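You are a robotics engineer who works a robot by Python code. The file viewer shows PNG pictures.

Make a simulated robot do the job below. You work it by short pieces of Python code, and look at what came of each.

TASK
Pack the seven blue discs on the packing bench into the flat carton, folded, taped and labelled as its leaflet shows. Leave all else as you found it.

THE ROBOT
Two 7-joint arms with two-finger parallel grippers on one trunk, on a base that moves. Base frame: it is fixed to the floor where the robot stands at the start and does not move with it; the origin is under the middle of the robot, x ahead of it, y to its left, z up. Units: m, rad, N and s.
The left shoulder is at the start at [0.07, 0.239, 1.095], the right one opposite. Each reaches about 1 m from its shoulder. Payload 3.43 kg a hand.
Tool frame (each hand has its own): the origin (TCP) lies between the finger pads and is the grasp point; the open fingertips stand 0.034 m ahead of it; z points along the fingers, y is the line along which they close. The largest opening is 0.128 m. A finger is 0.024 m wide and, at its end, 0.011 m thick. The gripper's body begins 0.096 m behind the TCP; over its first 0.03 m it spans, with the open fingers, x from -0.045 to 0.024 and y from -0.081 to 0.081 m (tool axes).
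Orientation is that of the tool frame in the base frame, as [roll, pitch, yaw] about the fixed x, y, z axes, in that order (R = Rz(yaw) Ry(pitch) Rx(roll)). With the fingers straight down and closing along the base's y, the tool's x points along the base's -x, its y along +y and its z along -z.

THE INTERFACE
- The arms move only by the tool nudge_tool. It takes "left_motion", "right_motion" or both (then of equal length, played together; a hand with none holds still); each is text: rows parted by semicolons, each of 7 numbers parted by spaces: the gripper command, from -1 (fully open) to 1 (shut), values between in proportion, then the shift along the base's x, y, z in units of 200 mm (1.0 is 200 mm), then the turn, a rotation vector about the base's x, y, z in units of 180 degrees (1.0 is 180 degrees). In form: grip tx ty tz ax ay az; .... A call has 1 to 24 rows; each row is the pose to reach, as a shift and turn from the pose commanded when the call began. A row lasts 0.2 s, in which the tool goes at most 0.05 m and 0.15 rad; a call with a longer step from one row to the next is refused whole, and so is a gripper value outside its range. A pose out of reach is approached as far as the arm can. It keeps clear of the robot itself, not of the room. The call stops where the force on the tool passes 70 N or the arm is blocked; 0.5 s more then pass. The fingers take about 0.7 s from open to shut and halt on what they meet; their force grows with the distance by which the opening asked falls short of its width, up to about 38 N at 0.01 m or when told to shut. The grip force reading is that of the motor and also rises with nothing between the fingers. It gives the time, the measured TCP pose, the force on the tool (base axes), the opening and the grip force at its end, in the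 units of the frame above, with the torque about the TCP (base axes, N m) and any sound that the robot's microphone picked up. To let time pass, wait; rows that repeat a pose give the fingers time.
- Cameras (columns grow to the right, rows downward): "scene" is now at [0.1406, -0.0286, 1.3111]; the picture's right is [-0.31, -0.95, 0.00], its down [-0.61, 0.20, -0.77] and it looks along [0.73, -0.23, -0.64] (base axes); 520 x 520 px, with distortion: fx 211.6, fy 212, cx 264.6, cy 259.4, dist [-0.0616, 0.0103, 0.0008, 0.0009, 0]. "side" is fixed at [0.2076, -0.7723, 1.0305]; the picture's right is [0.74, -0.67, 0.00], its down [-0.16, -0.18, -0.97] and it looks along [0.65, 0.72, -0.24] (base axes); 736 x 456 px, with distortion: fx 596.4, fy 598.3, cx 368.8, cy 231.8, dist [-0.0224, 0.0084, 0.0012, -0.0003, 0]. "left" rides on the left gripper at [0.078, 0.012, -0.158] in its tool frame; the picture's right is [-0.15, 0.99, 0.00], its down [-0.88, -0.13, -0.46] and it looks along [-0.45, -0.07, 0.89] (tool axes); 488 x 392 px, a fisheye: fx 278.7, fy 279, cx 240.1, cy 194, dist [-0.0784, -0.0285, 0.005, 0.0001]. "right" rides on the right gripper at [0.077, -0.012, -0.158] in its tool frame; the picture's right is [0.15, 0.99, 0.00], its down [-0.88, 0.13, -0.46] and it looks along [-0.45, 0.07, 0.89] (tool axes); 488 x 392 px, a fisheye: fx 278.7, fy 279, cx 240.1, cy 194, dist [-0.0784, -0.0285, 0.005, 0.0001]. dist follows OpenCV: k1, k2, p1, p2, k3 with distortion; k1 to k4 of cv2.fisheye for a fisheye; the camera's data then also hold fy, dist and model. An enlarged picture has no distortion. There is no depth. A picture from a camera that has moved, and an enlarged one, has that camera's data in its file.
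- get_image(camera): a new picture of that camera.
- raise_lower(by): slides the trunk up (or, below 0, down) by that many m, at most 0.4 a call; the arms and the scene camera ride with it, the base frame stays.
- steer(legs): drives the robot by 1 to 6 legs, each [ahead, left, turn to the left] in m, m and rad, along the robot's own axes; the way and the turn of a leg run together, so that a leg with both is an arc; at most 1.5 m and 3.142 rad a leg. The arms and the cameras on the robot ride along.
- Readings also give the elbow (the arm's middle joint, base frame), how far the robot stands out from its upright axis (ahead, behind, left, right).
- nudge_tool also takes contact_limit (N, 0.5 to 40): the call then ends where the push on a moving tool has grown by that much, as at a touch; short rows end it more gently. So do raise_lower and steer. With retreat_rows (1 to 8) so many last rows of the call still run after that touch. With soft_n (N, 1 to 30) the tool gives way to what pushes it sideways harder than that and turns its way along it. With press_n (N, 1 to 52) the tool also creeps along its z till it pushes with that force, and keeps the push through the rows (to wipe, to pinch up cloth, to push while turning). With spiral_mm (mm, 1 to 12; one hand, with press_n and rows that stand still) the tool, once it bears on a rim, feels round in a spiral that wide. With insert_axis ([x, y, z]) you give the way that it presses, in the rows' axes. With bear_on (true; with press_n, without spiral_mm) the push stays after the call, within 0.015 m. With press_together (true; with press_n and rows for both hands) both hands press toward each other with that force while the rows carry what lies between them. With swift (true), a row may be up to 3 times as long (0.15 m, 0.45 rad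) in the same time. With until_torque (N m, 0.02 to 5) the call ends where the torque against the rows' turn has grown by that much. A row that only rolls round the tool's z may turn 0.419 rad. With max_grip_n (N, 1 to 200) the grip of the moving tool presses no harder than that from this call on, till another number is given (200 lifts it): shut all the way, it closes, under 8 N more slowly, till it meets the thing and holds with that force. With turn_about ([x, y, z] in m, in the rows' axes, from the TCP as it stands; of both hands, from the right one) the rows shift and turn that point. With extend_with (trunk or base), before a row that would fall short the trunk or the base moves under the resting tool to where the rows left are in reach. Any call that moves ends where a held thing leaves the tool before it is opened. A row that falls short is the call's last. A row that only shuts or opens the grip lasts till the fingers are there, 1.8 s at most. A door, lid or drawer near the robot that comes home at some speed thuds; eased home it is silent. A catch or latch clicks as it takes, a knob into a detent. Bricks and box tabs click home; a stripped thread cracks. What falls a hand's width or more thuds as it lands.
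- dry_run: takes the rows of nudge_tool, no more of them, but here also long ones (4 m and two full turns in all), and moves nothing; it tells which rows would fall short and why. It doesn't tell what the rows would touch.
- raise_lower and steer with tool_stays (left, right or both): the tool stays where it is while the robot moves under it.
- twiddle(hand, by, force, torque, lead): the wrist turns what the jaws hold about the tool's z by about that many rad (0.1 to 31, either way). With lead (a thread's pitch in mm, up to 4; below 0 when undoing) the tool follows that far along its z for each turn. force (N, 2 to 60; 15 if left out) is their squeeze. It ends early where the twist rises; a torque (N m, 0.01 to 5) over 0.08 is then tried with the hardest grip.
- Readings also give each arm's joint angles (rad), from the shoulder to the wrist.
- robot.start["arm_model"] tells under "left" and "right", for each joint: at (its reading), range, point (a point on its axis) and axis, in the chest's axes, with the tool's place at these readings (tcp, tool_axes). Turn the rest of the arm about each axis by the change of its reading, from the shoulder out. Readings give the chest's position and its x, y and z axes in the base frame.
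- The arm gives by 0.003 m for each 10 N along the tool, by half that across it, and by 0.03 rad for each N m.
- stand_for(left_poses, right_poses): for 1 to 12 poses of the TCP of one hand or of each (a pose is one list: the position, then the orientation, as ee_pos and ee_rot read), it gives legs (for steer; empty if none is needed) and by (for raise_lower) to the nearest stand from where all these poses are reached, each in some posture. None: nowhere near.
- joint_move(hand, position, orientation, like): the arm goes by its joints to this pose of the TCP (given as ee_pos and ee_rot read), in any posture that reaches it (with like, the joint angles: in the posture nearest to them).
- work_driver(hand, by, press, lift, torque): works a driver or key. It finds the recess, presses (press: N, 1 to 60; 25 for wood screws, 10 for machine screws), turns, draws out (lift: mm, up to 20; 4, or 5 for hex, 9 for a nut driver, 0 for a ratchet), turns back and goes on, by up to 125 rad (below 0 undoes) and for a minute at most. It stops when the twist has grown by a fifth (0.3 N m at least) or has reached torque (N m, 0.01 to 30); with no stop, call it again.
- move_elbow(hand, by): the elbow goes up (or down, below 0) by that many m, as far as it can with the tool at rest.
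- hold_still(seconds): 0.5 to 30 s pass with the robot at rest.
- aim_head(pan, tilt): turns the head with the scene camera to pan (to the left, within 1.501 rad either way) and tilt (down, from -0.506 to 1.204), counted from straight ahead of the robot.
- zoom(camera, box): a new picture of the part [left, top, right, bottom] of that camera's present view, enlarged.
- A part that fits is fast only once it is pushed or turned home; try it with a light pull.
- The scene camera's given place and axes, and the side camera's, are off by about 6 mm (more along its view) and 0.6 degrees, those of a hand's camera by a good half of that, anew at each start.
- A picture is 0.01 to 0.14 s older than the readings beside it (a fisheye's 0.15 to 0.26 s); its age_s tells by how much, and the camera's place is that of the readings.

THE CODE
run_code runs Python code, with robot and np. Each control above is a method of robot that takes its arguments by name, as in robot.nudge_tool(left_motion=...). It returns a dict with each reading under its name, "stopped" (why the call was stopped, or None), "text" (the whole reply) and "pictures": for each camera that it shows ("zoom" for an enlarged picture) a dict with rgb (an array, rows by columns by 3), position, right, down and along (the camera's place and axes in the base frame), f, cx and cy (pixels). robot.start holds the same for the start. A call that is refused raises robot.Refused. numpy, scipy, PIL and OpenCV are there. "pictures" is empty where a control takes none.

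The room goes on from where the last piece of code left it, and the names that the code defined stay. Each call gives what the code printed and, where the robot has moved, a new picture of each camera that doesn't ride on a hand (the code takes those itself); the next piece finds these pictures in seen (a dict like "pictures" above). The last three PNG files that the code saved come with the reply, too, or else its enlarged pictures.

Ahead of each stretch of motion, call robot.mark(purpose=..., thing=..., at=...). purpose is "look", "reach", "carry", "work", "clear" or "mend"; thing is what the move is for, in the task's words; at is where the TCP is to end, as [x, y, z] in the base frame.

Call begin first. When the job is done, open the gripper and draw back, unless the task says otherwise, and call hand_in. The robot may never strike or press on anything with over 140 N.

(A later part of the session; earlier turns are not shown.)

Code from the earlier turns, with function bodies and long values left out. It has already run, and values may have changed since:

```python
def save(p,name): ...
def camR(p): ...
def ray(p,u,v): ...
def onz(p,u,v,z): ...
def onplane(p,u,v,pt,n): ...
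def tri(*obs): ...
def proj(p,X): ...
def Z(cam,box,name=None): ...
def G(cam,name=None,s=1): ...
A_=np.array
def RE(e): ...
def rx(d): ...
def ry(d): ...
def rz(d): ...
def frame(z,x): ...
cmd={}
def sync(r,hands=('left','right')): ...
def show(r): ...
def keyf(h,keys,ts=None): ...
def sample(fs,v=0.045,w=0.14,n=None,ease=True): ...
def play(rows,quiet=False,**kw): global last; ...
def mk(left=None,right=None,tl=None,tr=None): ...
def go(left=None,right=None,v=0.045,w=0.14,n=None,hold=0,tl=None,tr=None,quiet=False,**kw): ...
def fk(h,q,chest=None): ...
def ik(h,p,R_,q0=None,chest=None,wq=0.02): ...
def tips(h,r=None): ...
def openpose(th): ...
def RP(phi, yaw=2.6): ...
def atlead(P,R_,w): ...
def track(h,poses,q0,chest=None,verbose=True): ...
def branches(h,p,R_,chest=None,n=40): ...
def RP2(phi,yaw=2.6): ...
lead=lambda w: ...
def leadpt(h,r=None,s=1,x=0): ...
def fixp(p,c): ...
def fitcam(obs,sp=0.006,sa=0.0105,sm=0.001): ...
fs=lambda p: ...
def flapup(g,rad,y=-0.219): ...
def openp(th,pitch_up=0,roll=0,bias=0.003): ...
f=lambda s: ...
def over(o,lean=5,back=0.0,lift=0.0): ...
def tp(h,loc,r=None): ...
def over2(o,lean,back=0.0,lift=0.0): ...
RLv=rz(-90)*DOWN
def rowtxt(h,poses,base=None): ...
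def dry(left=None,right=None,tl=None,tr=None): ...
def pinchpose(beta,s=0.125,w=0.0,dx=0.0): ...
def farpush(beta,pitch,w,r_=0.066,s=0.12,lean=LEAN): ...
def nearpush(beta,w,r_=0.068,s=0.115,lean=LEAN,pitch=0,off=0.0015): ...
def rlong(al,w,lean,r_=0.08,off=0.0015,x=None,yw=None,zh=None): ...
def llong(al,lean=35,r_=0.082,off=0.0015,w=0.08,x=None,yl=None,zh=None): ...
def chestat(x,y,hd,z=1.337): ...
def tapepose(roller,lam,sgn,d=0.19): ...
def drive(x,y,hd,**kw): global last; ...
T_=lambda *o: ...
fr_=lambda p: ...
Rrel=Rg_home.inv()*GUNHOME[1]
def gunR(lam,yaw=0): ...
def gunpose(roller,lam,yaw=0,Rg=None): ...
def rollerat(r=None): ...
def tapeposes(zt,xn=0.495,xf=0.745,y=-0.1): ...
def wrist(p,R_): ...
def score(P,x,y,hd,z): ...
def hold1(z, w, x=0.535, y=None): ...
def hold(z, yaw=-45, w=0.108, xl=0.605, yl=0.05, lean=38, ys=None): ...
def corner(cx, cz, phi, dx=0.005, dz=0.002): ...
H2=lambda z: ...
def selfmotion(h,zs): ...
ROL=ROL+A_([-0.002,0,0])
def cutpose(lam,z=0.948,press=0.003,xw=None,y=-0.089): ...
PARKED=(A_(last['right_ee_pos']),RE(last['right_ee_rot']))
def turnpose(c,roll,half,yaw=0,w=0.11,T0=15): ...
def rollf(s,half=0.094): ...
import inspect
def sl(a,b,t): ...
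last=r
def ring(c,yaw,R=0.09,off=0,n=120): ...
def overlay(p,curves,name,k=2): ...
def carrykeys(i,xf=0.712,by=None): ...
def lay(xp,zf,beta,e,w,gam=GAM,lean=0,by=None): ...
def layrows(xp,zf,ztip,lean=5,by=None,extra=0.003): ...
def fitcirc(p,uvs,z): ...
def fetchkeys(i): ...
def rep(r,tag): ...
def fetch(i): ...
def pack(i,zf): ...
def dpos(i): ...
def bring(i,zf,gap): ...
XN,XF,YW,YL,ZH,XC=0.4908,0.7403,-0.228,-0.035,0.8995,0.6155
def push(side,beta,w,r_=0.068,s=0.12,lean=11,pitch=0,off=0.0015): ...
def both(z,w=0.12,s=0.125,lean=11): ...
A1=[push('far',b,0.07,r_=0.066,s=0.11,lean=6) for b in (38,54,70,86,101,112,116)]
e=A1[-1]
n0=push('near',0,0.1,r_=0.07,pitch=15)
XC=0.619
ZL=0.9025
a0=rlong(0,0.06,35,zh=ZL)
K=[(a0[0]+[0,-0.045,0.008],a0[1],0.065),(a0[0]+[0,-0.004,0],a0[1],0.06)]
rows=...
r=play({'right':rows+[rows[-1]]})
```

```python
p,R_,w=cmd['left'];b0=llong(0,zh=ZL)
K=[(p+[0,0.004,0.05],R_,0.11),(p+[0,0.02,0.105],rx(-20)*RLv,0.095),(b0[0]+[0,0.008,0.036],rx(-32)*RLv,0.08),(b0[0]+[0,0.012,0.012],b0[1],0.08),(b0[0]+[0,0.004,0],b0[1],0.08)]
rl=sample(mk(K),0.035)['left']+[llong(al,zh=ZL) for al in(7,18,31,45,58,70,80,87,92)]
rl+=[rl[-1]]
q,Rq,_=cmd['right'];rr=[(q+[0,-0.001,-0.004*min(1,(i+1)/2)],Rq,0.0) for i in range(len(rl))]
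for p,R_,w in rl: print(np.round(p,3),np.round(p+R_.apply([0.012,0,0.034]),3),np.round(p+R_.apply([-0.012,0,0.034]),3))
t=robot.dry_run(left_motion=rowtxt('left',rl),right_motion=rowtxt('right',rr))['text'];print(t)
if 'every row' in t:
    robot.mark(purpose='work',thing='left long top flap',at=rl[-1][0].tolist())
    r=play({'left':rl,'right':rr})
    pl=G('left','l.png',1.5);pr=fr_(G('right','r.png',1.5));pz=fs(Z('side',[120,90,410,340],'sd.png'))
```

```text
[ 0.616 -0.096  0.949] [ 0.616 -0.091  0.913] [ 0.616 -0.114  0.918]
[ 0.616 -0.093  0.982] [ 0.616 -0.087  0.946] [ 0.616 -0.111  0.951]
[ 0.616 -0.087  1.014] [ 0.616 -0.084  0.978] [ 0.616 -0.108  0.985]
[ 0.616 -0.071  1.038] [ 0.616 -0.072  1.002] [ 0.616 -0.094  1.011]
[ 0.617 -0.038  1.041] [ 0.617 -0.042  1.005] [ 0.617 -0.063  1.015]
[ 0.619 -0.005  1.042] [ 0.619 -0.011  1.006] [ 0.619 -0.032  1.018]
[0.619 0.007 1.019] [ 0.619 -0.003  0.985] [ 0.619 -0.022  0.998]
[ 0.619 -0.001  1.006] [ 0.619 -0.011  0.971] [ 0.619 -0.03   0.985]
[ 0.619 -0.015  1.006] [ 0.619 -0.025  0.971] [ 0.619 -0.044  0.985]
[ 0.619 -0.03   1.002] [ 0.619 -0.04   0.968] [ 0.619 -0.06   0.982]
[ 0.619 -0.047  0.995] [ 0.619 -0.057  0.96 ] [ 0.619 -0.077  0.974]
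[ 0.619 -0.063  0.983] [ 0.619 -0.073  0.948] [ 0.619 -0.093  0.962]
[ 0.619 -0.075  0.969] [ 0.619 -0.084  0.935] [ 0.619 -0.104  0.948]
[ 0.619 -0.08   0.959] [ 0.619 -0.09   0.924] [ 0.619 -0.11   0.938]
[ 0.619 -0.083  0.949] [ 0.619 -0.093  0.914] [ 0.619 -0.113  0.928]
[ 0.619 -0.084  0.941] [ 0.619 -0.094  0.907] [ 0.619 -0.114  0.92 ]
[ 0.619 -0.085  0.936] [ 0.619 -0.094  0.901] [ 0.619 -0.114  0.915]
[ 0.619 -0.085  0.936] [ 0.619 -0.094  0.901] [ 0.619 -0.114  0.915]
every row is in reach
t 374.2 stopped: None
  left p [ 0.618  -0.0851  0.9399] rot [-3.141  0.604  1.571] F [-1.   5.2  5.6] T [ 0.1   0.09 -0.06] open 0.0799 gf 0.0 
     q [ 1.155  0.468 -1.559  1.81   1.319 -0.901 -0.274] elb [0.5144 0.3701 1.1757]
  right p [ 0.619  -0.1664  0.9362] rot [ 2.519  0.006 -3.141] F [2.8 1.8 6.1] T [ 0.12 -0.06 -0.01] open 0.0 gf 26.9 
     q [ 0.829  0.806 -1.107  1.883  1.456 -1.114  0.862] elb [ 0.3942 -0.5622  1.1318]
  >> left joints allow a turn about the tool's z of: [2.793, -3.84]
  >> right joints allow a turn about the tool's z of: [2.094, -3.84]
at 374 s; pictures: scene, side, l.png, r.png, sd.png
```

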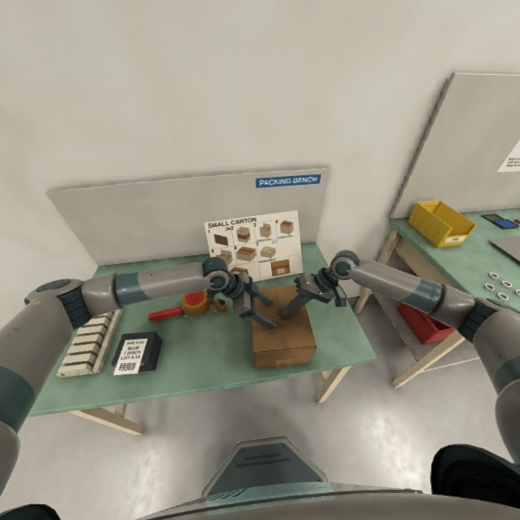

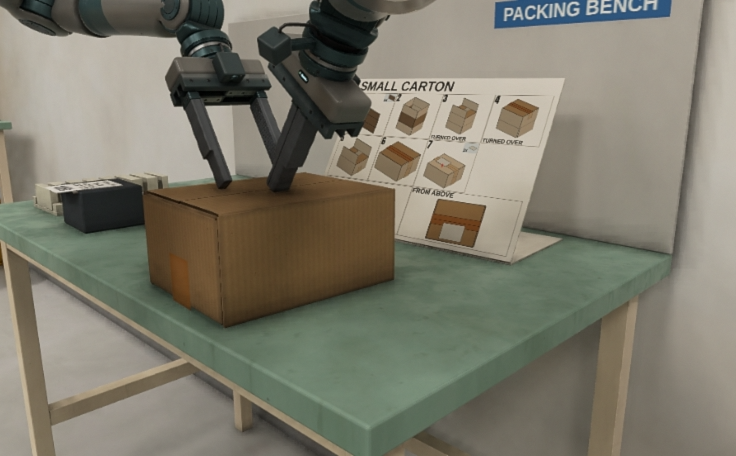

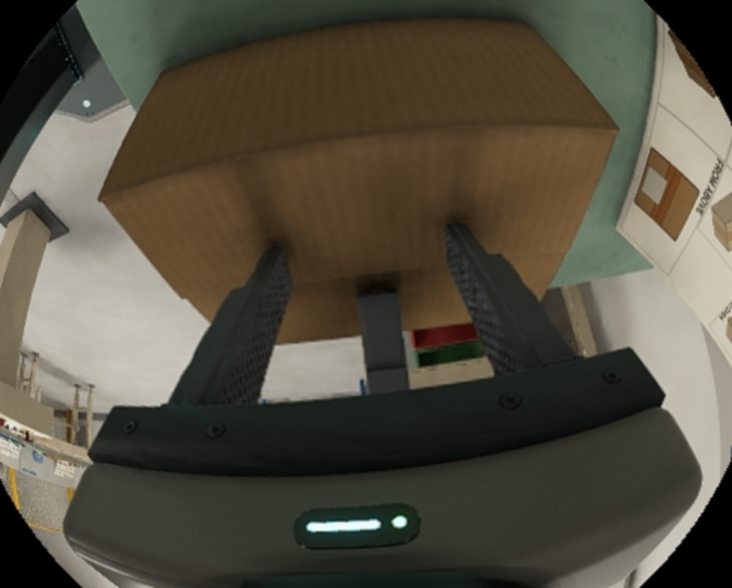

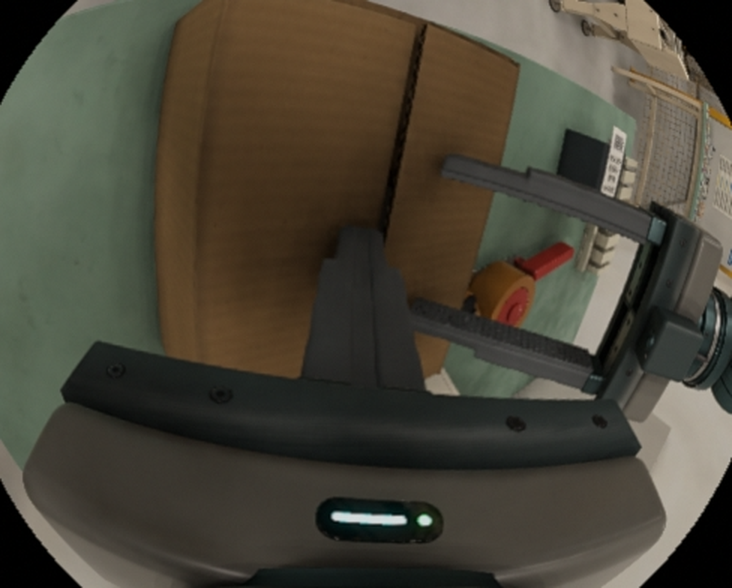

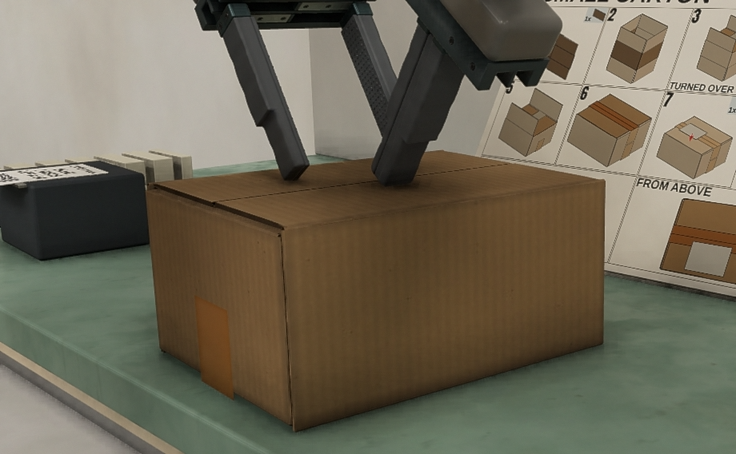

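```python
ps=Z('scene',[240,275,330,375],'s.png')
ZTOP=0.905
print('left cam',[onz(pl,u/1.5,v/1.5,ZTOP).round(4) for u,v in[(100,200),(617,130),(182,298)]])
print('right cam',[onz(pr,u/1.5,v/1.5,ZTOP).round(4) for u,v in[(425,26),(385,235),(519,65)]])
print('side bottom',[onz(pz,u,v,0.781).round(4) for u,v in[(161,351),(295,431),(603,343)]])
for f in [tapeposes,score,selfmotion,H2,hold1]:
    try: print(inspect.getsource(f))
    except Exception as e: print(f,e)
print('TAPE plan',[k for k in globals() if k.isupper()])
```

```text
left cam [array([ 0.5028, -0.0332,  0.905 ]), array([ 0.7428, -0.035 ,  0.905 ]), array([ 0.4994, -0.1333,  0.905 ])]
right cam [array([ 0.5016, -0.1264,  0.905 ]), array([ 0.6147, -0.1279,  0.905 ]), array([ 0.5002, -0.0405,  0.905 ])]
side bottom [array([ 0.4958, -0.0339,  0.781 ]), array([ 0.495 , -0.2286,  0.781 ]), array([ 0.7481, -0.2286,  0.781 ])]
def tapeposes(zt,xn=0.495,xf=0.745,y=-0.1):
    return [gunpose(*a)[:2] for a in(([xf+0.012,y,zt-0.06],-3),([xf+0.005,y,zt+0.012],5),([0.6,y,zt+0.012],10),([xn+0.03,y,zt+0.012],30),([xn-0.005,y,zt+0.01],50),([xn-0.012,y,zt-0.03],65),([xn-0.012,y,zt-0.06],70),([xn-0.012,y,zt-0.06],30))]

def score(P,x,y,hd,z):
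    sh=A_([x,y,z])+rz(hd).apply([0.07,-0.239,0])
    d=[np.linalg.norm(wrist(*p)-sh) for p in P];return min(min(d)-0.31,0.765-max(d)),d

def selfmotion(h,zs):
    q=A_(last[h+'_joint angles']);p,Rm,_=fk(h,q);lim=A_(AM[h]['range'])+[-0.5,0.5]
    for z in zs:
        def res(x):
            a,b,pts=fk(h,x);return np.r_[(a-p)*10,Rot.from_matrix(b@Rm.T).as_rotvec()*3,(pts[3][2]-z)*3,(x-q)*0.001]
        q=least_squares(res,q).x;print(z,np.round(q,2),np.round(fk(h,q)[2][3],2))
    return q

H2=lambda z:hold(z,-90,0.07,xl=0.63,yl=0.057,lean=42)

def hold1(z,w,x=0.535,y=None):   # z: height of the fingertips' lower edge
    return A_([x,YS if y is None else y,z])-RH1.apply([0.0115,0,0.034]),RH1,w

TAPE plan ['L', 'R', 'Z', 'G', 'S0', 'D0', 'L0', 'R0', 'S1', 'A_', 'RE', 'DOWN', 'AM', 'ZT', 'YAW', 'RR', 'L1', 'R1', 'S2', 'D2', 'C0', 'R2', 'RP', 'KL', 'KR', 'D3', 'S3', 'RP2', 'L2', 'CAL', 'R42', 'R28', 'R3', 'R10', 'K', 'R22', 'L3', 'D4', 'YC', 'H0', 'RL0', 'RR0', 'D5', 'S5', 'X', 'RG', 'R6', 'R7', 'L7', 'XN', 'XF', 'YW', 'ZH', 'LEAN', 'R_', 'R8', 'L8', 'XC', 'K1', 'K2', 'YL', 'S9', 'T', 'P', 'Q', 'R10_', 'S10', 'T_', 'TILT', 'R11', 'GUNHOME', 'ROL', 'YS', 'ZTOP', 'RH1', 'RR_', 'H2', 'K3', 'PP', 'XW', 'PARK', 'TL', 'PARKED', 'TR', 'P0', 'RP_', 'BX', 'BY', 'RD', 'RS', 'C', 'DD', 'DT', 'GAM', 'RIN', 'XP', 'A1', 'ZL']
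at 374 s; pictures: s.png
```

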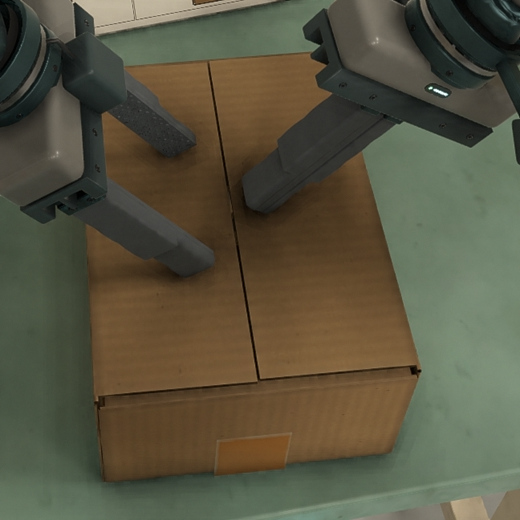

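```python
print('seam',onz(ps,208,61,0.905),onz(ps,258,382,0.905),onz(ps,94,397,0.905),onz(ps,420,367,0.905))
YS=-0.131
Rr=cmd['right'][1];Rpark=PARKED[1]
def tposes(zt,xn,xf,y):
    return [gunpose(*a)[:2] for a in(([xf+0.03,y,zt+0.08],0),([xf+0.012,y,zt-0.055],-3),([xf+0.005,y,zt+0.012],5),([0.64,y,zt+0.009],12),([xn+0.03,y,zt+0.009],35),([xn-0.005,y,zt+0.01],48),([xn-0.016,y,zt-0.02],55),([xn-0.012,y,zt-0.05],55),([xn-0.014,y,zt-0.05],28))]
TP=tposes(0.905,0.4935,0.7465,YS)
for bx,by,zc in[(0.09,0.21,1.28),(0.08,0.20,1.34),(0.07,0.21,1.25)]:
    print('base',bx,by,zc)
    P=[(cmd['right'][0],Rr),([0.65,-0.1,1.04],sl(Rr,Rpark,0.35)),([0.69,0.0,1.05],sl(Rr,Rpark,0.7)),([0.7324-(bx-0.082),0.2943-(by+0.035),1.0],Rpark)]
    qs=track('right',P,last['right_joint angles'],chestat(0.082,-0.035,0,1.34),verbose=(bx==0.09))
    P=[(PARKED[0]+[0,0,0.12],Rpark),PARKED,(PARKED[0]+[0,0,0.15],Rpark)]+[(A_(a),sl(Rpark,TP[0][1],t)) for a,t in[([0.73,0.2,1.1],0.25),([0.75,0.08,1.17],0.5),([0.78,-0.03,1.19],0.75)]]+TP
    track('right',P,qs[-1],chestat(bx,by,0,zc))
```

```text
seam [ 0.7437 -0.1343  0.905 ] [ 0.4959 -0.1309  0.905 ] [ 0.4965 -0.0326  0.905 ] [ 0.4953 -0.2301  0.905 ]
base 0.09 0.21 1.28
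    [ 0.82  0.8  -1.12  1.86  1.45 -1.11  0.85] err 0.000 elb [ 0.4  -0.56  1.13]
    [ 1.06  0.53 -1.13  2.02  1.08 -1.6   1.8 ] err 0.000 elb [ 0.49 -0.46  1.17]
    [ 1.2   0.09 -1.27  1.62  0.91 -1.97  2.29] err 0.000 elb [ 0.56 -0.28  1.2 ]
    [ 1.22 -0.26 -1.37  0.93  0.81 -2.01  2.44] err 0.000 elb [ 0.54 -0.13  1.21]
    [ 1.22 -0.26 -1.38  0.92  0.8  -2.    2.44] err 0.000 elb [0.54 0.11 1.15]
    [ 1.09 -0.35 -1.47  0.64  0.72 -1.75  2.38] err 0.000 elb [0.51 0.15 1.1 ]
    [ 1.31 -0.25 -1.44  0.96  0.94 -2.01  2.48] err 0.000 elb [0.55 0.11 1.18]
    [ 1.42  0.15 -1.19  1.46  1.27 -2.01  2.62] err 0.000 elb [ 0.58 -0.06  1.23]
    [ 1.37  0.46 -0.89  1.53  1.49 -1.91  2.47] err 0.000 elb [ 0.55 -0.2   1.22]
    [ 1.26  0.63 -0.66  1.33  1.69 -1.82  2.2 ] err 0.000 elb [ 0.51 -0.27  1.2 ]
    [ 1.25  0.66 -0.49  0.86  1.87 -1.88  1.88] err 0.000 elb [ 0.5  -0.28  1.2 ]
    [ 1.06  0.65 -0.51  0.81  1.84 -1.81  1.71] err 0.000 elb [ 0.48 -0.28  1.14]
    [ 0.98  0.77 -0.41  1.17  1.92 -1.74  1.86] err 0.000 elb [ 0.44 -0.32  1.13]
    [ 0.51  0.98 -0.1   1.74  2.05 -1.56  1.95] err 0.000 elb [ 0.31 -0.38  1.09]
    [-0.12  0.63  0.81  2.3   2.05 -1.76  1.81] err 0.000 elb [ 0.14 -0.3   0.95]
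    [-0.27  0.41  1.09  2.38  2.14 -1.87  1.54] err 0.000 elb [ 0.07 -0.22  0.91]
    [-0.31  0.23  1.16  2.34  2.1  -1.99  1.27] err 0.000 elb [ 0.05 -0.16  0.89]
    [-0.33  0.19  1.12  2.29  2.03 -2.01  1.17] err 0.000 elb [ 0.04 -0.14  0.88]
    [-0.17  0.54  0.82  2.27  2.   -1.88  1.81] err 0.000 elb [ 0.12 -0.27  0.93]
base 0.08 0.2 1.34
    [ 1.17 -0.35 -1.43  0.69  0.76 -1.84  2.37] err 0.000 elb [0.51 0.14 1.19]
    [ 1.05 -0.4  -1.57  0.46  0.77 -1.56  2.35] err 0.186 elb [0.48 0.16 1.15]
    [ 1.23 -0.32 -1.48  0.76  0.87 -1.88  2.41] err 0.000 elb [0.53 0.13 1.21]
    [ 1.28  0.11 -1.13  1.41  1.1  -2.    2.55] err 0.000 elb [ 0.57 -0.06  1.23]
    [ 1.23  0.41 -0.82  1.52  1.34 -1.91  2.41] err 0.000 elb [ 0.54 -0.19  1.23]
    [ 1.14  0.57 -0.56  1.32  1.56 -1.82  2.14] err 0.000 elb [ 0.5  -0.26  1.21]
    [ 1.16  0.6  -0.39  0.82  1.75 -1.88  1.8 ] err 0.000 elb [ 0.49 -0.27  1.23]
    [ 1.03  0.56 -0.43  0.67  1.7  -1.81  1.58] err 0.000 elb [ 0.48 -0.26  1.18]
    [ 0.89  0.68 -0.32  1.12  1.8  -1.76  1.77] err 0.000 elb [ 0.43 -0.3   1.15]
    [ 0.43  0.84 -0.01  1.71  1.91 -1.63  1.89] err 0.000 elb [ 0.3  -0.36  1.1 ]
    [-0.2   0.56  0.73  2.25  1.93 -1.74  1.64] err 0.000 elb [ 0.11 -0.28  0.99]
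    [-0.37  0.34  0.96  2.32  1.99 -1.82  1.32] err 0.000 elb [ 0.03 -0.21  0.96]
    [-0.43  0.19  1.    2.25  1.95 -1.89  1.02] err 0.000 elb [-0.01 -0.15  0.95]
    [-0.42  0.16  0.97  2.19  1.89 -1.91  0.93] err 0.000 elb [-0.   -0.13  0.95]
    [-0.23  0.47  0.73  2.21  1.86 -1.85  1.64] err 0.000 elb [ 0.09 -0.25  0.97]
base 0.07 0.21 1.25
    [ 1.28 -0.29 -1.36  0.85  0.82 -2.    2.38] err 0.000 elb [0.53 0.12 1.14]
    [ 1.15 -0.37 -1.44  0.57  0.74 -1.75  2.32] err 0.000 elb [0.49 0.16 1.1 ]
    [ 1.36 -0.27 -1.42  0.88  0.94 -2.01  2.41] err 0.000 elb [0.54 0.12 1.17]
    [ 1.48  0.13 -1.19  1.36  1.3  -2.01  2.56] err 0.000 elb [ 0.57 -0.05  1.23]
    [ 1.44  0.43 -0.91  1.42  1.5  -1.92  2.42] err 0.000 elb [ 0.54 -0.18  1.22]
    [ 1.35  0.59 -0.69  1.2   1.69 -1.85  2.16] err 0.000 elb [ 0.5  -0.25  1.2 ]
    [ 1.38  0.61 -0.55  0.68  1.84 -1.92  1.82] err 0.000 elb [ 0.5  -0.26  1.21]
    [ 1.18  0.61 -0.55  0.68  1.83 -1.85  1.68] err 0.000 elb [ 0.48 -0.26  1.14]
    [ 1.09  0.74 -0.46  1.07  1.92 -1.77  1.85] err 0.000 elb [ 0.44 -0.31  1.13]
    [ 0.65  0.99 -0.18  1.69  2.07 -1.57  1.97] err 0.000 elb [ 0.31 -0.38  1.08]
    [-0.01  0.68  0.77  2.28  2.06 -1.76  1.9 ] err 0.000 elb [ 0.16 -0.31  0.93]
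    [-0.15  0.46  1.07  2.39  2.15 -1.87  1.67] err 0.000 elb [ 0.1  -0.25  0.88]
    [-0.21  0.28  1.16  2.37  2.13 -1.99  1.42] err 0.000 elb [ 0.07 -0.18  0.85]
    [-0.24  0.23  1.12  2.32  2.06 -2.01  1.31] err 0.000 elb [ 0.06 -0.16  0.85]
    [-0.06  0.58  0.79  2.27  2.02 -1.88  1.91] err 0.000 elb [ 0.14 -0.28  0.91]
at 374 s; pictures: none, as the robot has not moved
```

```python
pL,RL_,_=cmd['left'];pR,RR2,_=cmd['right']
RHo=hold(0.9)[1]
BXT,BYT=0.088,0.215
dxy=A_([BXT-0.0818,BYT+0.0351,0])
hov=PARKED[0]-0.035*Rpark.apply([0,0,1])+[0,0,0.125]
L=[(pL+[0,0.008,0.05],RL_,0.08),(pL+[-0.01,0.05,0.11],sl(RL_,RHo,0.15),0.09),([0.55,0.12,1.08],sl(RL_,RHo,0.6),0.11),([0.495,0.25,1.08],RHo,0.128)]
Rk=[(pR+[0,-0.008,0.05],RR2,0.0),(pR+[0.01,0.0,0.115],sl(RR2,Rpark,0.12),0.01),([0.68,-0.06,1.05],sl(RR2,Rpark,0.6),0.03),(hov-dxy,Rpark,0.05)]
T4=[0.12,0.27,0.62,1]
print(hov-dxy)
if dry(left=L,right=Rk,tl=T4,tr=T4):
    robot.mark(purpose='reach',thing='tape gun',at=hov.tolist())
    r=go(left=L,right=Rk,tl=T4,tr=T4)
    assert not r['stopped']
    r=drive(BXT,BYT,0);show(r)
    pr=fr_(G('right','r.png',2))
```

```text
[0.7225 0.0613 0.9732]
15 rows: left hand would fall short: row 12, 13, 14, 15 (row 12: joint 4 at its end (1 is at the shoulder); short by 0.008 m and 0.017 rad; the last pose is in reach with the trunk moved by 0.1 m; with extend_with the robot looks for a place from which the rows are in reach)
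at 374 s; pictures: scene, side
```

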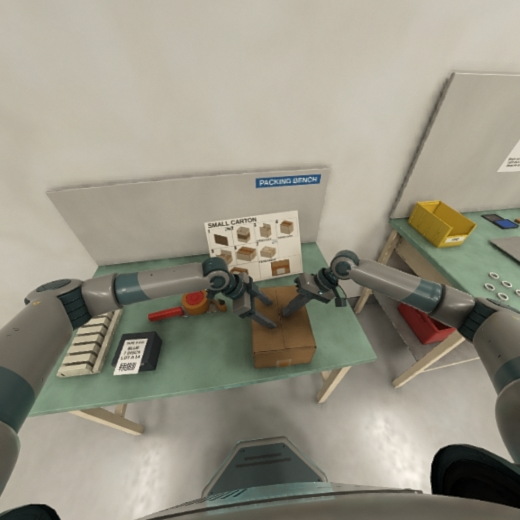

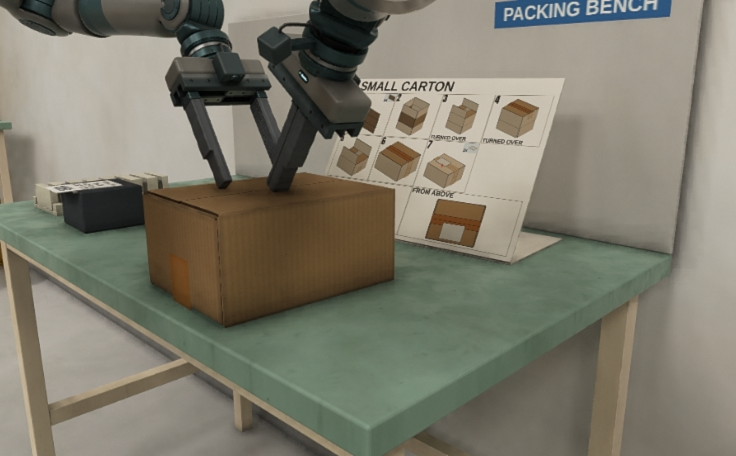

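```python
L=[(pL+[0,0.008,0.05],RL_,0.08),(pL+[-0.005,0.05,0.105],sl(RL_,RHo,0.15),0.09),([0.575,0.14,1.05],sl(RL_,RHo,0.6),0.11),([0.535,0.30,1.04],RHo,0.128)]
if dry(left=L,right=Rk,tl=T4,tr=T4):
    robot.mark(purpose='reach',thing='tape gun',at=hov.tolist())
    r=go(left=L,right=Rk,tl=T4,tr=T4)
    assert not r['stopped']
    r=drive(BXT,BYT,0);show(r)
    pr=fr_(G('right','r.png',2))
```

```text
15 rows: every row is in reach
t 379.2 stopped: None
  left p [0.5347 0.2985 1.0397] rot [3.134 0.66  2.353] F [0.  0.3 0.2] T [0.02 0.01 0.01] open 0.1265 gf 0.1 
     q [ 1.051  1.518 -1.419  2.388  1.154 -0.691  0.185] elb [0.2012 0.6336 1.3121]
  right p [0.7263 0.0612 0.9742] rot [3.136 0.528 1.779] F [ 0.5 -0.2 -0.3] T [0.02 0.03 0.02] open 0.0498 gf 0.2 
     q [ 1.335 -0.284 -1.653  0.876  1.1   -1.845  2.525] elb [ 0.5398 -0.1222  1.2407]
  >> left joints allow a turn about the tool's z of: [3.142, -2.793]
  >> right joints allow a turn about the tool's z of: [0.524, -5.585]
base [0.0849, 0.2186, 0.011]
t 381.0 stopped: None
  left p [0.539  0.5522 1.0388] rot [3.136 0.662 2.357] F [ 0.   1.  -0.1] T [-0.04 -0.04  0.  ] open 0.1265 gf 0.1 
     q [ 1.052  1.513 -1.415  2.393  1.147 -0.7    0.197] elb [0.2061 0.8818 1.3107]
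  right p [0.7305 0.3142 0.9741] rot [3.138 0.528 1.784] F [-0.8  0.1  0.4] T [-0.05 -0.01  0.  ] open 0.0498 gf 0.1 
     q [ 1.335 -0.278 -1.651  0.888  1.101 -1.848  2.531] elb [0.5469 0.1294 1.2388]
at 381 s; pictures: scene, side, r.png
```

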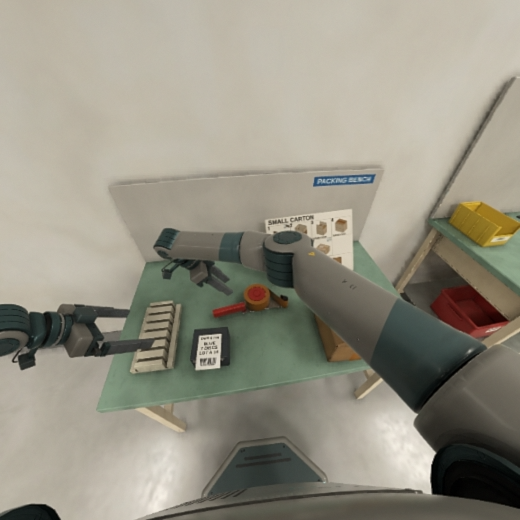

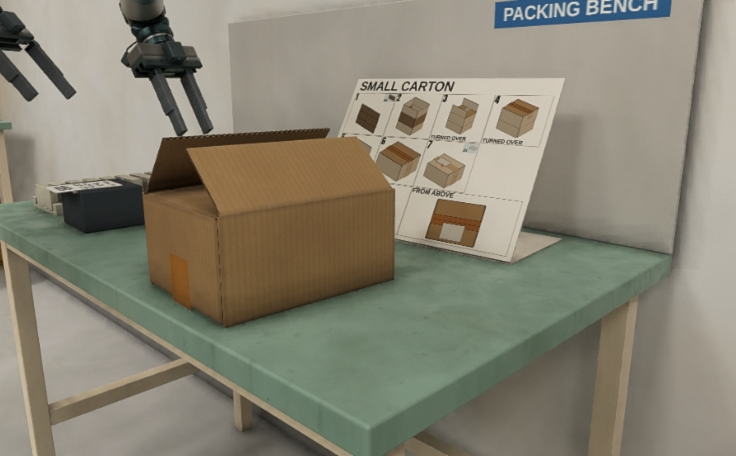

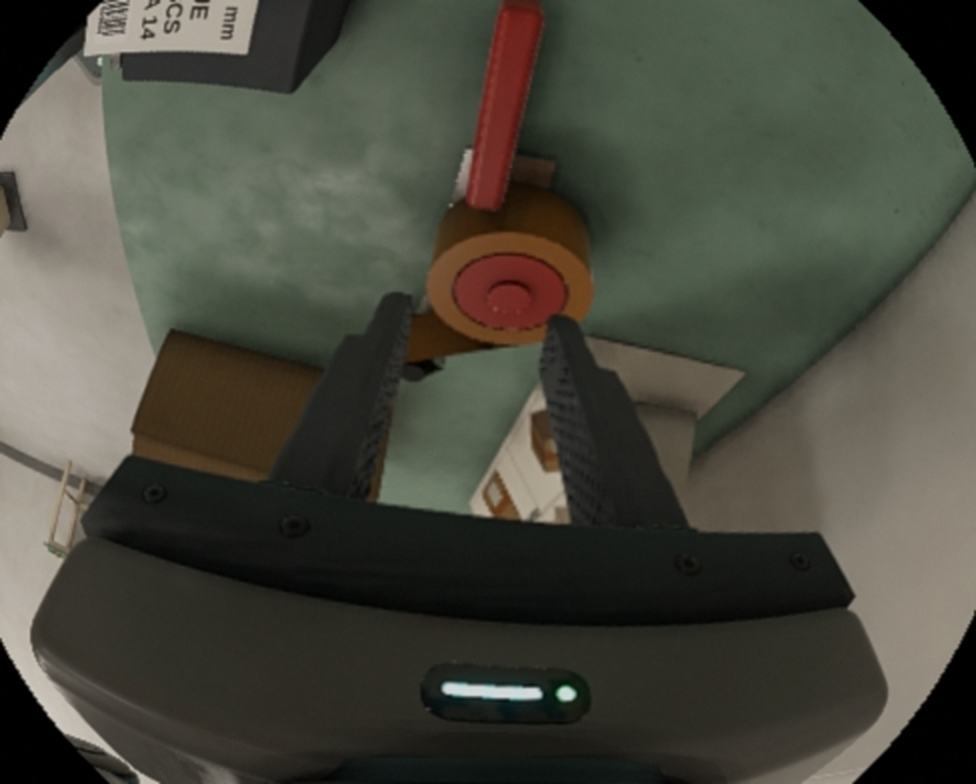

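```python
h1,h2=onz(pr,522/2,12/2,0.828),onz(pr,485/2,200/2,0.828);print(h1,h2,'handle x at y=0.294',np.interp(0.2943,[h2[1],h1[1]],[h2[0],h1[0]]),np.degrees(np.arctan2(h2[0]-h1[0],h1[1]-h2[1])))
robot.mark(purpose='reach',thing='tape gun',at=PARKED[0].tolist())
r=robot.raise_lower(by=-0.08);last=r;sync(r)
K=[(PARKED[0]-0.022*Rpark.apply([0,0,1])+[0,0,0.012],Rpark,0.05),(PARKED[0],Rpark,0.05)]
if dry(right=K):
    r=go(right=K,v=0.025,quiet=True);assert not r['stopped']
    print(r['right_ee_pos'],r['right_force'])
    r=go(right=[(PARKED[0],Rpark,0.0)],n=1)
    pr=fr_(G('right','r.png',2))
```

```text
[0.7157 0.3832 0.828 ] [0.7401 0.2689 0.828 ] handle x at y=0.294 0.7346520069686985 12.029256485747407
2 rows: every row is in reach
[0.7286, 0.2949, 0.8164] [0.7, 0.0, 1.8]
t 385.0 stopped: None
  left p [0.5382 0.55   0.96  ] rot [3.13  0.66  2.355] F [0.7 0.4 0.1] T [-0.02 -0.03 -0.01] open 0.1265 gf 0.1 
     q [ 1.051  1.518 -1.415  2.388  1.157 -0.693  0.183] elb [0.203  0.88   1.2318]
  right p [0.729  0.295  0.8165] rot [3.141 0.527 1.778] F [-1.8 -1.2  1.3] T [ 0.02 -0.04 -0.1 ] open 0.0217 gf 38.3 
     q [ 1.216 -0.288 -1.691  0.775  1.018 -1.738  2.494] elb [0.5333 0.131  1.1162]
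  >> right joints allow a turn about the tool's z of: [0.524, -5.411]
at 385 s; pictures: scene, side, r.png
```

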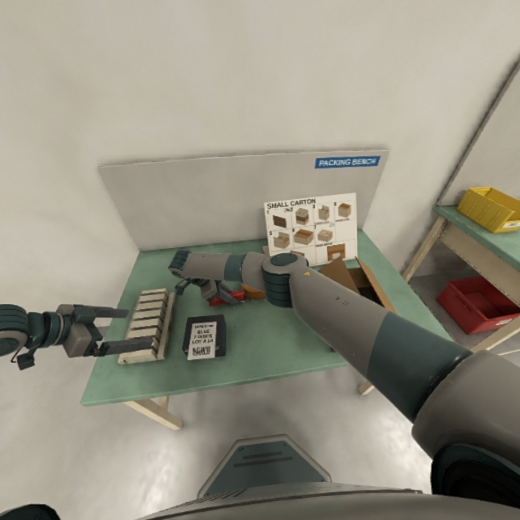

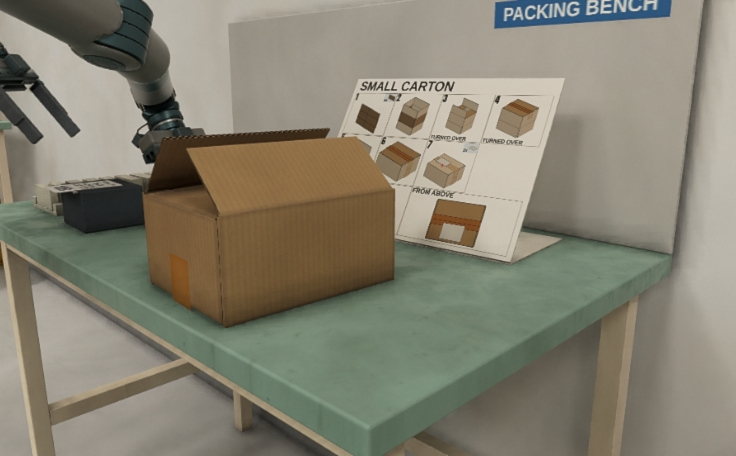

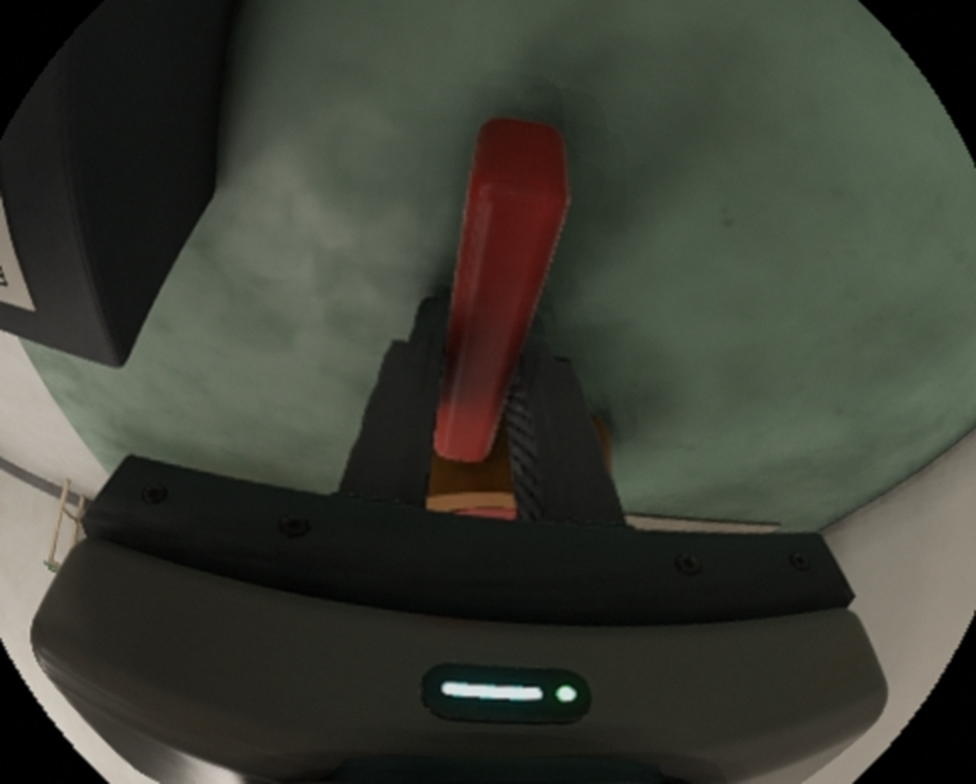

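```python
robot.mark(purpose='carry',thing='tape gun',at=[0.82,-0.14,1.13])
r=robot.raise_lower(by=0.085);last=r;sync(r)
XFW=0.7465;XW=0.4935;ZTOP=0.905
G0=gunpose([XFW+0.04,YS,0.925],-1)
Rk=[([0.725,0.25,1.02],sl(Rpark,G0[1],0.1),0),([0.735,0.16,1.12],sl(Rpark,G0[1],0.3),0),([0.765,0.05,1.18],sl(Rpark,G0[1],0.55),0),([0.795,-0.06,1.185],sl(Rpark,G0[1],0.8),0),(G0[0]+[-0.003,0.01,0.025],sl(Rpark,G0[1],0.97),0),G0]
H0_=hold(0.995,w=0.128,yl=0.058,xl=0.612)
L=[([0.545,0.50,1.05],RHo,0.128),([0.555,0.2,1.065],RHo,0.128),(H0_[0]+[0,0.05,0.022],RHo,0.128),H0_]
TLk=[0.25,0.62,0.88,1]
rows=sample(mk(L,Rk,TLk))
for (p,R_,w),(q,Rq,_) in zip(rows['right'],rows['left']):
    Rg=R_*Rrel.inv();print(np.round(p,3),'roller',np.round(p+Rg.apply(ROL),3),'roll',np.round(p+Rg.apply([0.09,0.02,-0.01]),3),'wrist',np.round(p-0.236*R_.apply([0,0,1]),2),'| left',np.round(q,3))
dry(left=L,right=Rk,tl=TLk)
```

```text
[0.729 0.29  0.92 ] roller [0.74  0.077 0.906] roll [0.767 0.207 0.908] wrist [0.71 0.4  1.13] | left [0.539 0.549 1.044]
[0.726 0.277 0.961] roller [0.736 0.065 0.936] roll [0.764 0.194 0.944] wrist [0.7  0.38 1.17] | left [0.541 0.54  1.046]
[0.725 0.26  1.   ] roller [0.733 0.049 0.964] roll [0.762 0.178 0.979] wrist [0.71 0.35 1.22] | left [0.543 0.524 1.048]
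[0.725 0.239 1.037] roller [0.731 0.031 0.985] roll [0.761 0.158 1.01 ] wrist [0.71 0.31 1.26] | left [0.545 0.504 1.05 ]
[0.728 0.213 1.071] roller [0.73  0.011 0.999] roll [0.762 0.135 1.035] wrist [0.71 0.26 1.3 ] | left [0.547 0.477 1.052]
[0.731 0.184 1.1  ] roller [ 0.731 -0.01   1.009] roll [0.765 0.109 1.057] wrist [0.72 0.21 1.33] | left [0.549 0.436 1.055]
[0.735 0.16  1.12 ] roller [ 0.732 -0.027  1.015] roll [0.767 0.088 1.071] wrist [0.73 0.17 1.36] | left [0.551 0.394 1.058]
[0.74  0.136 1.138] roller [ 0.734 -0.04   1.017] roll [0.771 0.069 1.082] wrist [0.73 0.13 1.37] | left [0.552 0.351 1.06 ]
[0.746 0.112 1.154] roller [ 0.738 -0.053  1.019] roll [0.776 0.05  1.093] wrist [0.74 0.08 1.39] | left [0.553 0.308 1.062]
[0.754 0.088 1.168] roller [ 0.742 -0.066  1.019] roll [0.782 0.031 1.102] wrist [0.75 0.04 1.4 ] | left [0.554 0.266 1.064]
[0.761 0.063 1.178] roller [ 0.747 -0.077  1.016] roll [0.789 0.011 1.106] wrist [ 0.76 -0.01  1.4 ] | left [0.555 0.223 1.065]
[0.768 0.038 1.181] roller [ 0.751 -0.087  1.008] roll [ 0.794 -0.007  1.105] wrist [ 0.77 -0.05  1.4 ] | left [0.555 0.18  1.065]
[0.774 0.016 1.182] roller [ 0.754 -0.095  1.   ] roll [ 0.799 -0.023  1.103] wrist [ 0.78 -0.09  1.39] | left [0.555 0.137 1.064]
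[ 0.779 -0.004  1.184] roller [ 0.757 -0.102  0.994] roll [ 0.804 -0.038  1.101] wrist [ 0.78 -0.12  1.39] | left [0.555 0.095 1.063]
[ 0.785 -0.024  1.184] roller [ 0.76  -0.108  0.989] roll [ 0.808 -0.053  1.099] wrist [ 0.79 -0.16  1.38] | left [0.555 0.052 1.061]
[ 0.791 -0.045  1.185] roller [ 0.764 -0.114  0.984] roll [ 0.813 -0.067  1.098] wrist [ 0.79 -0.19  1.37] | left [0.555 0.009 1.058]
[ 0.798 -0.069  1.185] roller [ 0.769 -0.12   0.978] roll [ 0.819 -0.084  1.095] wrist [ 0.8  -0.23  1.35] | left [ 0.555 -0.033  1.055]
[ 0.811 -0.104  1.176] roller [ 0.778 -0.13   0.966] roll [ 0.831 -0.108  1.086] wrist [ 0.81 -0.29  1.33] | left [ 0.554 -0.074  1.049]
[ 0.821 -0.133  1.156] roller [ 0.785 -0.132  0.945] roll [ 0.84  -0.126  1.066] wrist [ 0.82 -0.33  1.28] | left [ 0.554 -0.105  1.036]
[ 0.823 -0.14   1.136] roller [ 0.787 -0.131  0.925] roll [ 0.842 -0.13   1.046] wrist [ 0.83 -0.34  1.25] | left [ 0.554 -0.114  1.029]
20 rows: left hand would fall short: row 8 (row 8: joint 4 at its end (1 is at the shoulder); short by 0.044 m and 0.0 rad; the last pose is in reach with the trunk moved by 0.05 m; with extend_with the robot looks for a place from which the rows are in reach)
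at 387 s; pictures: scene, side
```

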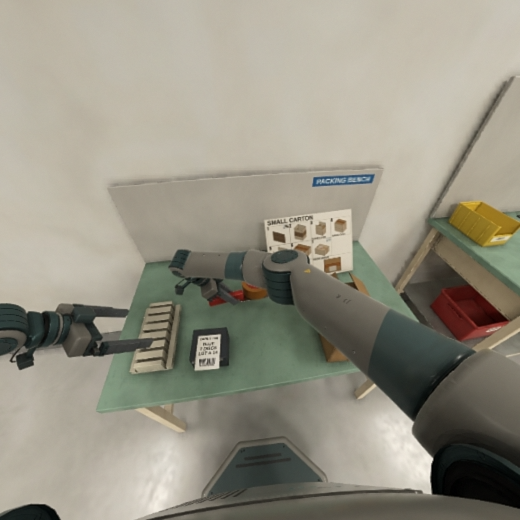

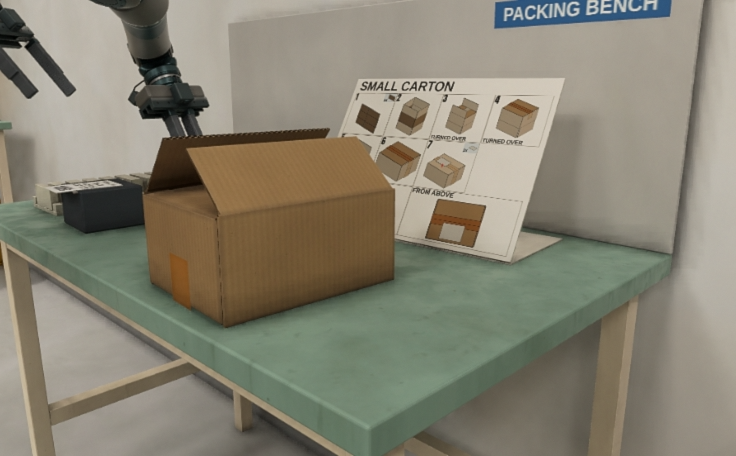

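```python
Rk=[([0.735,0.25,1.02],sl(Rpark,G0[1],0.1),0),([0.765,0.16,1.12],sl(Rpark,G0[1],0.3),0),([0.80,0.05,1.175],sl(Rpark,G0[1],0.55),0),([0.82,-0.06,1.18],sl(Rpark,G0[1],0.8),0),(G0[0]+[0.002,0.01,0.025],sl(Rpark,G0[1],0.97),0),G0]
L=[([0.56,0.50,1.02],RHo,0.128),([0.58,0.35,1.0],RHo,0.128),([0.57,0.15,1.03],RHo,0.128),(H0_[0]+[0,0.06,0.02],RHo,0.128),H0_]
TLk=[0.25,0.47,0.7,0.89,1]
rows=sample(mk(L,Rk,TLk))
for (p,R_,w),(q,Rq,_) in zip(rows['right'],rows['left']):
    Rg=R_*Rrel.inv();print('roller',np.round(p+Rg.apply(ROL),3),'| left right-tip',np.round(q+Rq.apply([0.0115,-0.0695,0.034]),3))
if dry(left=L,right=Rk,tl=TLk):
    robot.mark(purpose='carry',thing='tape gun',at=G0[0].tolist())
    r=play(rows)
    pl=G('left','l.png',2);pr=fr_(G('right','r.png',2));pz=fs(Z('side',[280,60,480,260],'sd.png'))
```

```text
roller [0.742 0.076 0.907] | left right-tip [0.501 0.491 1.006]
roller [0.741 0.064 0.938] | left right-tip [0.507 0.482 1.   ]
roller [0.742 0.047 0.967] | left right-tip [0.513 0.465 0.993]
roller [0.743 0.029 0.987] | left right-tip [0.519 0.444 0.987]
roller [0.75  0.008 1.001] | left right-tip [0.526 0.412 0.979]
roller [ 0.757 -0.012  1.011] | left right-tip [0.533 0.368 0.972]
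roller [ 0.763 -0.03   1.015] | left right-tip [0.538 0.324 0.967]
roller [ 0.77  -0.046  1.016] | left right-tip [0.539 0.28  0.966]
roller [ 0.777 -0.062  1.016] | left right-tip [0.538 0.236 0.971]
roller [ 0.782 -0.076  1.012] | left right-tip [0.536 0.192 0.979]
roller [ 0.785 -0.087  1.003] | left right-tip [0.533 0.148 0.987]
roller [ 0.788 -0.096  0.994] | left right-tip [0.53  0.105 0.995]
roller [ 0.79  -0.104  0.987] | left right-tip [0.527 0.06  1.   ]
roller [ 0.791 -0.111  0.982] | left right-tip [0.523 0.016 1.005]
roller [ 0.791 -0.116  0.977] | left right-tip [ 0.519 -0.028  1.009]
roller [ 0.791 -0.121  0.973] | left right-tip [ 0.515 -0.072  1.013]
roller [ 0.791 -0.13   0.963] | left right-tip [ 0.514 -0.116  1.015]
roller [ 0.789 -0.132  0.946] | left right-tip [ 0.514 -0.158  1.004]
roller [ 0.787 -0.131  0.925] | left right-tip [ 0.514 -0.171  0.995]
19 rows: every row is in reach
t 392.1 stopped: None
  left p [ 0.5567 -0.1148  1.0279] rot [-3.14   0.665  2.36 ] F [-0.7  0.7 -0.3] T [ 0.04  0.03 -0.01] open 0.1265 gf 0.1 
     q [ 1.059 -0.26  -1.484  1.681  0.511 -1.48   1.021] elb [0.5106 0.315  1.1433]
  right p [ 0.8249 -0.1422  1.1348] rot [-3.094 -1.045  1.525] F [ 0.   0.1 -5.1] T [-0.06  0.06 -0.01] open 0.0217 gf 37.9 
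     q [ 1.213  0.689 -0.819  0.702  2.049 -1.731  1.618] elb [ 0.4904 -0.279   1.2405]
  >> left joints allow a turn about the tool's z of: [4.712, -0.873]
  >> right joints allow a turn about the tool's z of: [1.396, -4.538]
at 392 s; pictures: scene, side, l.png, r.png, sd.png
```

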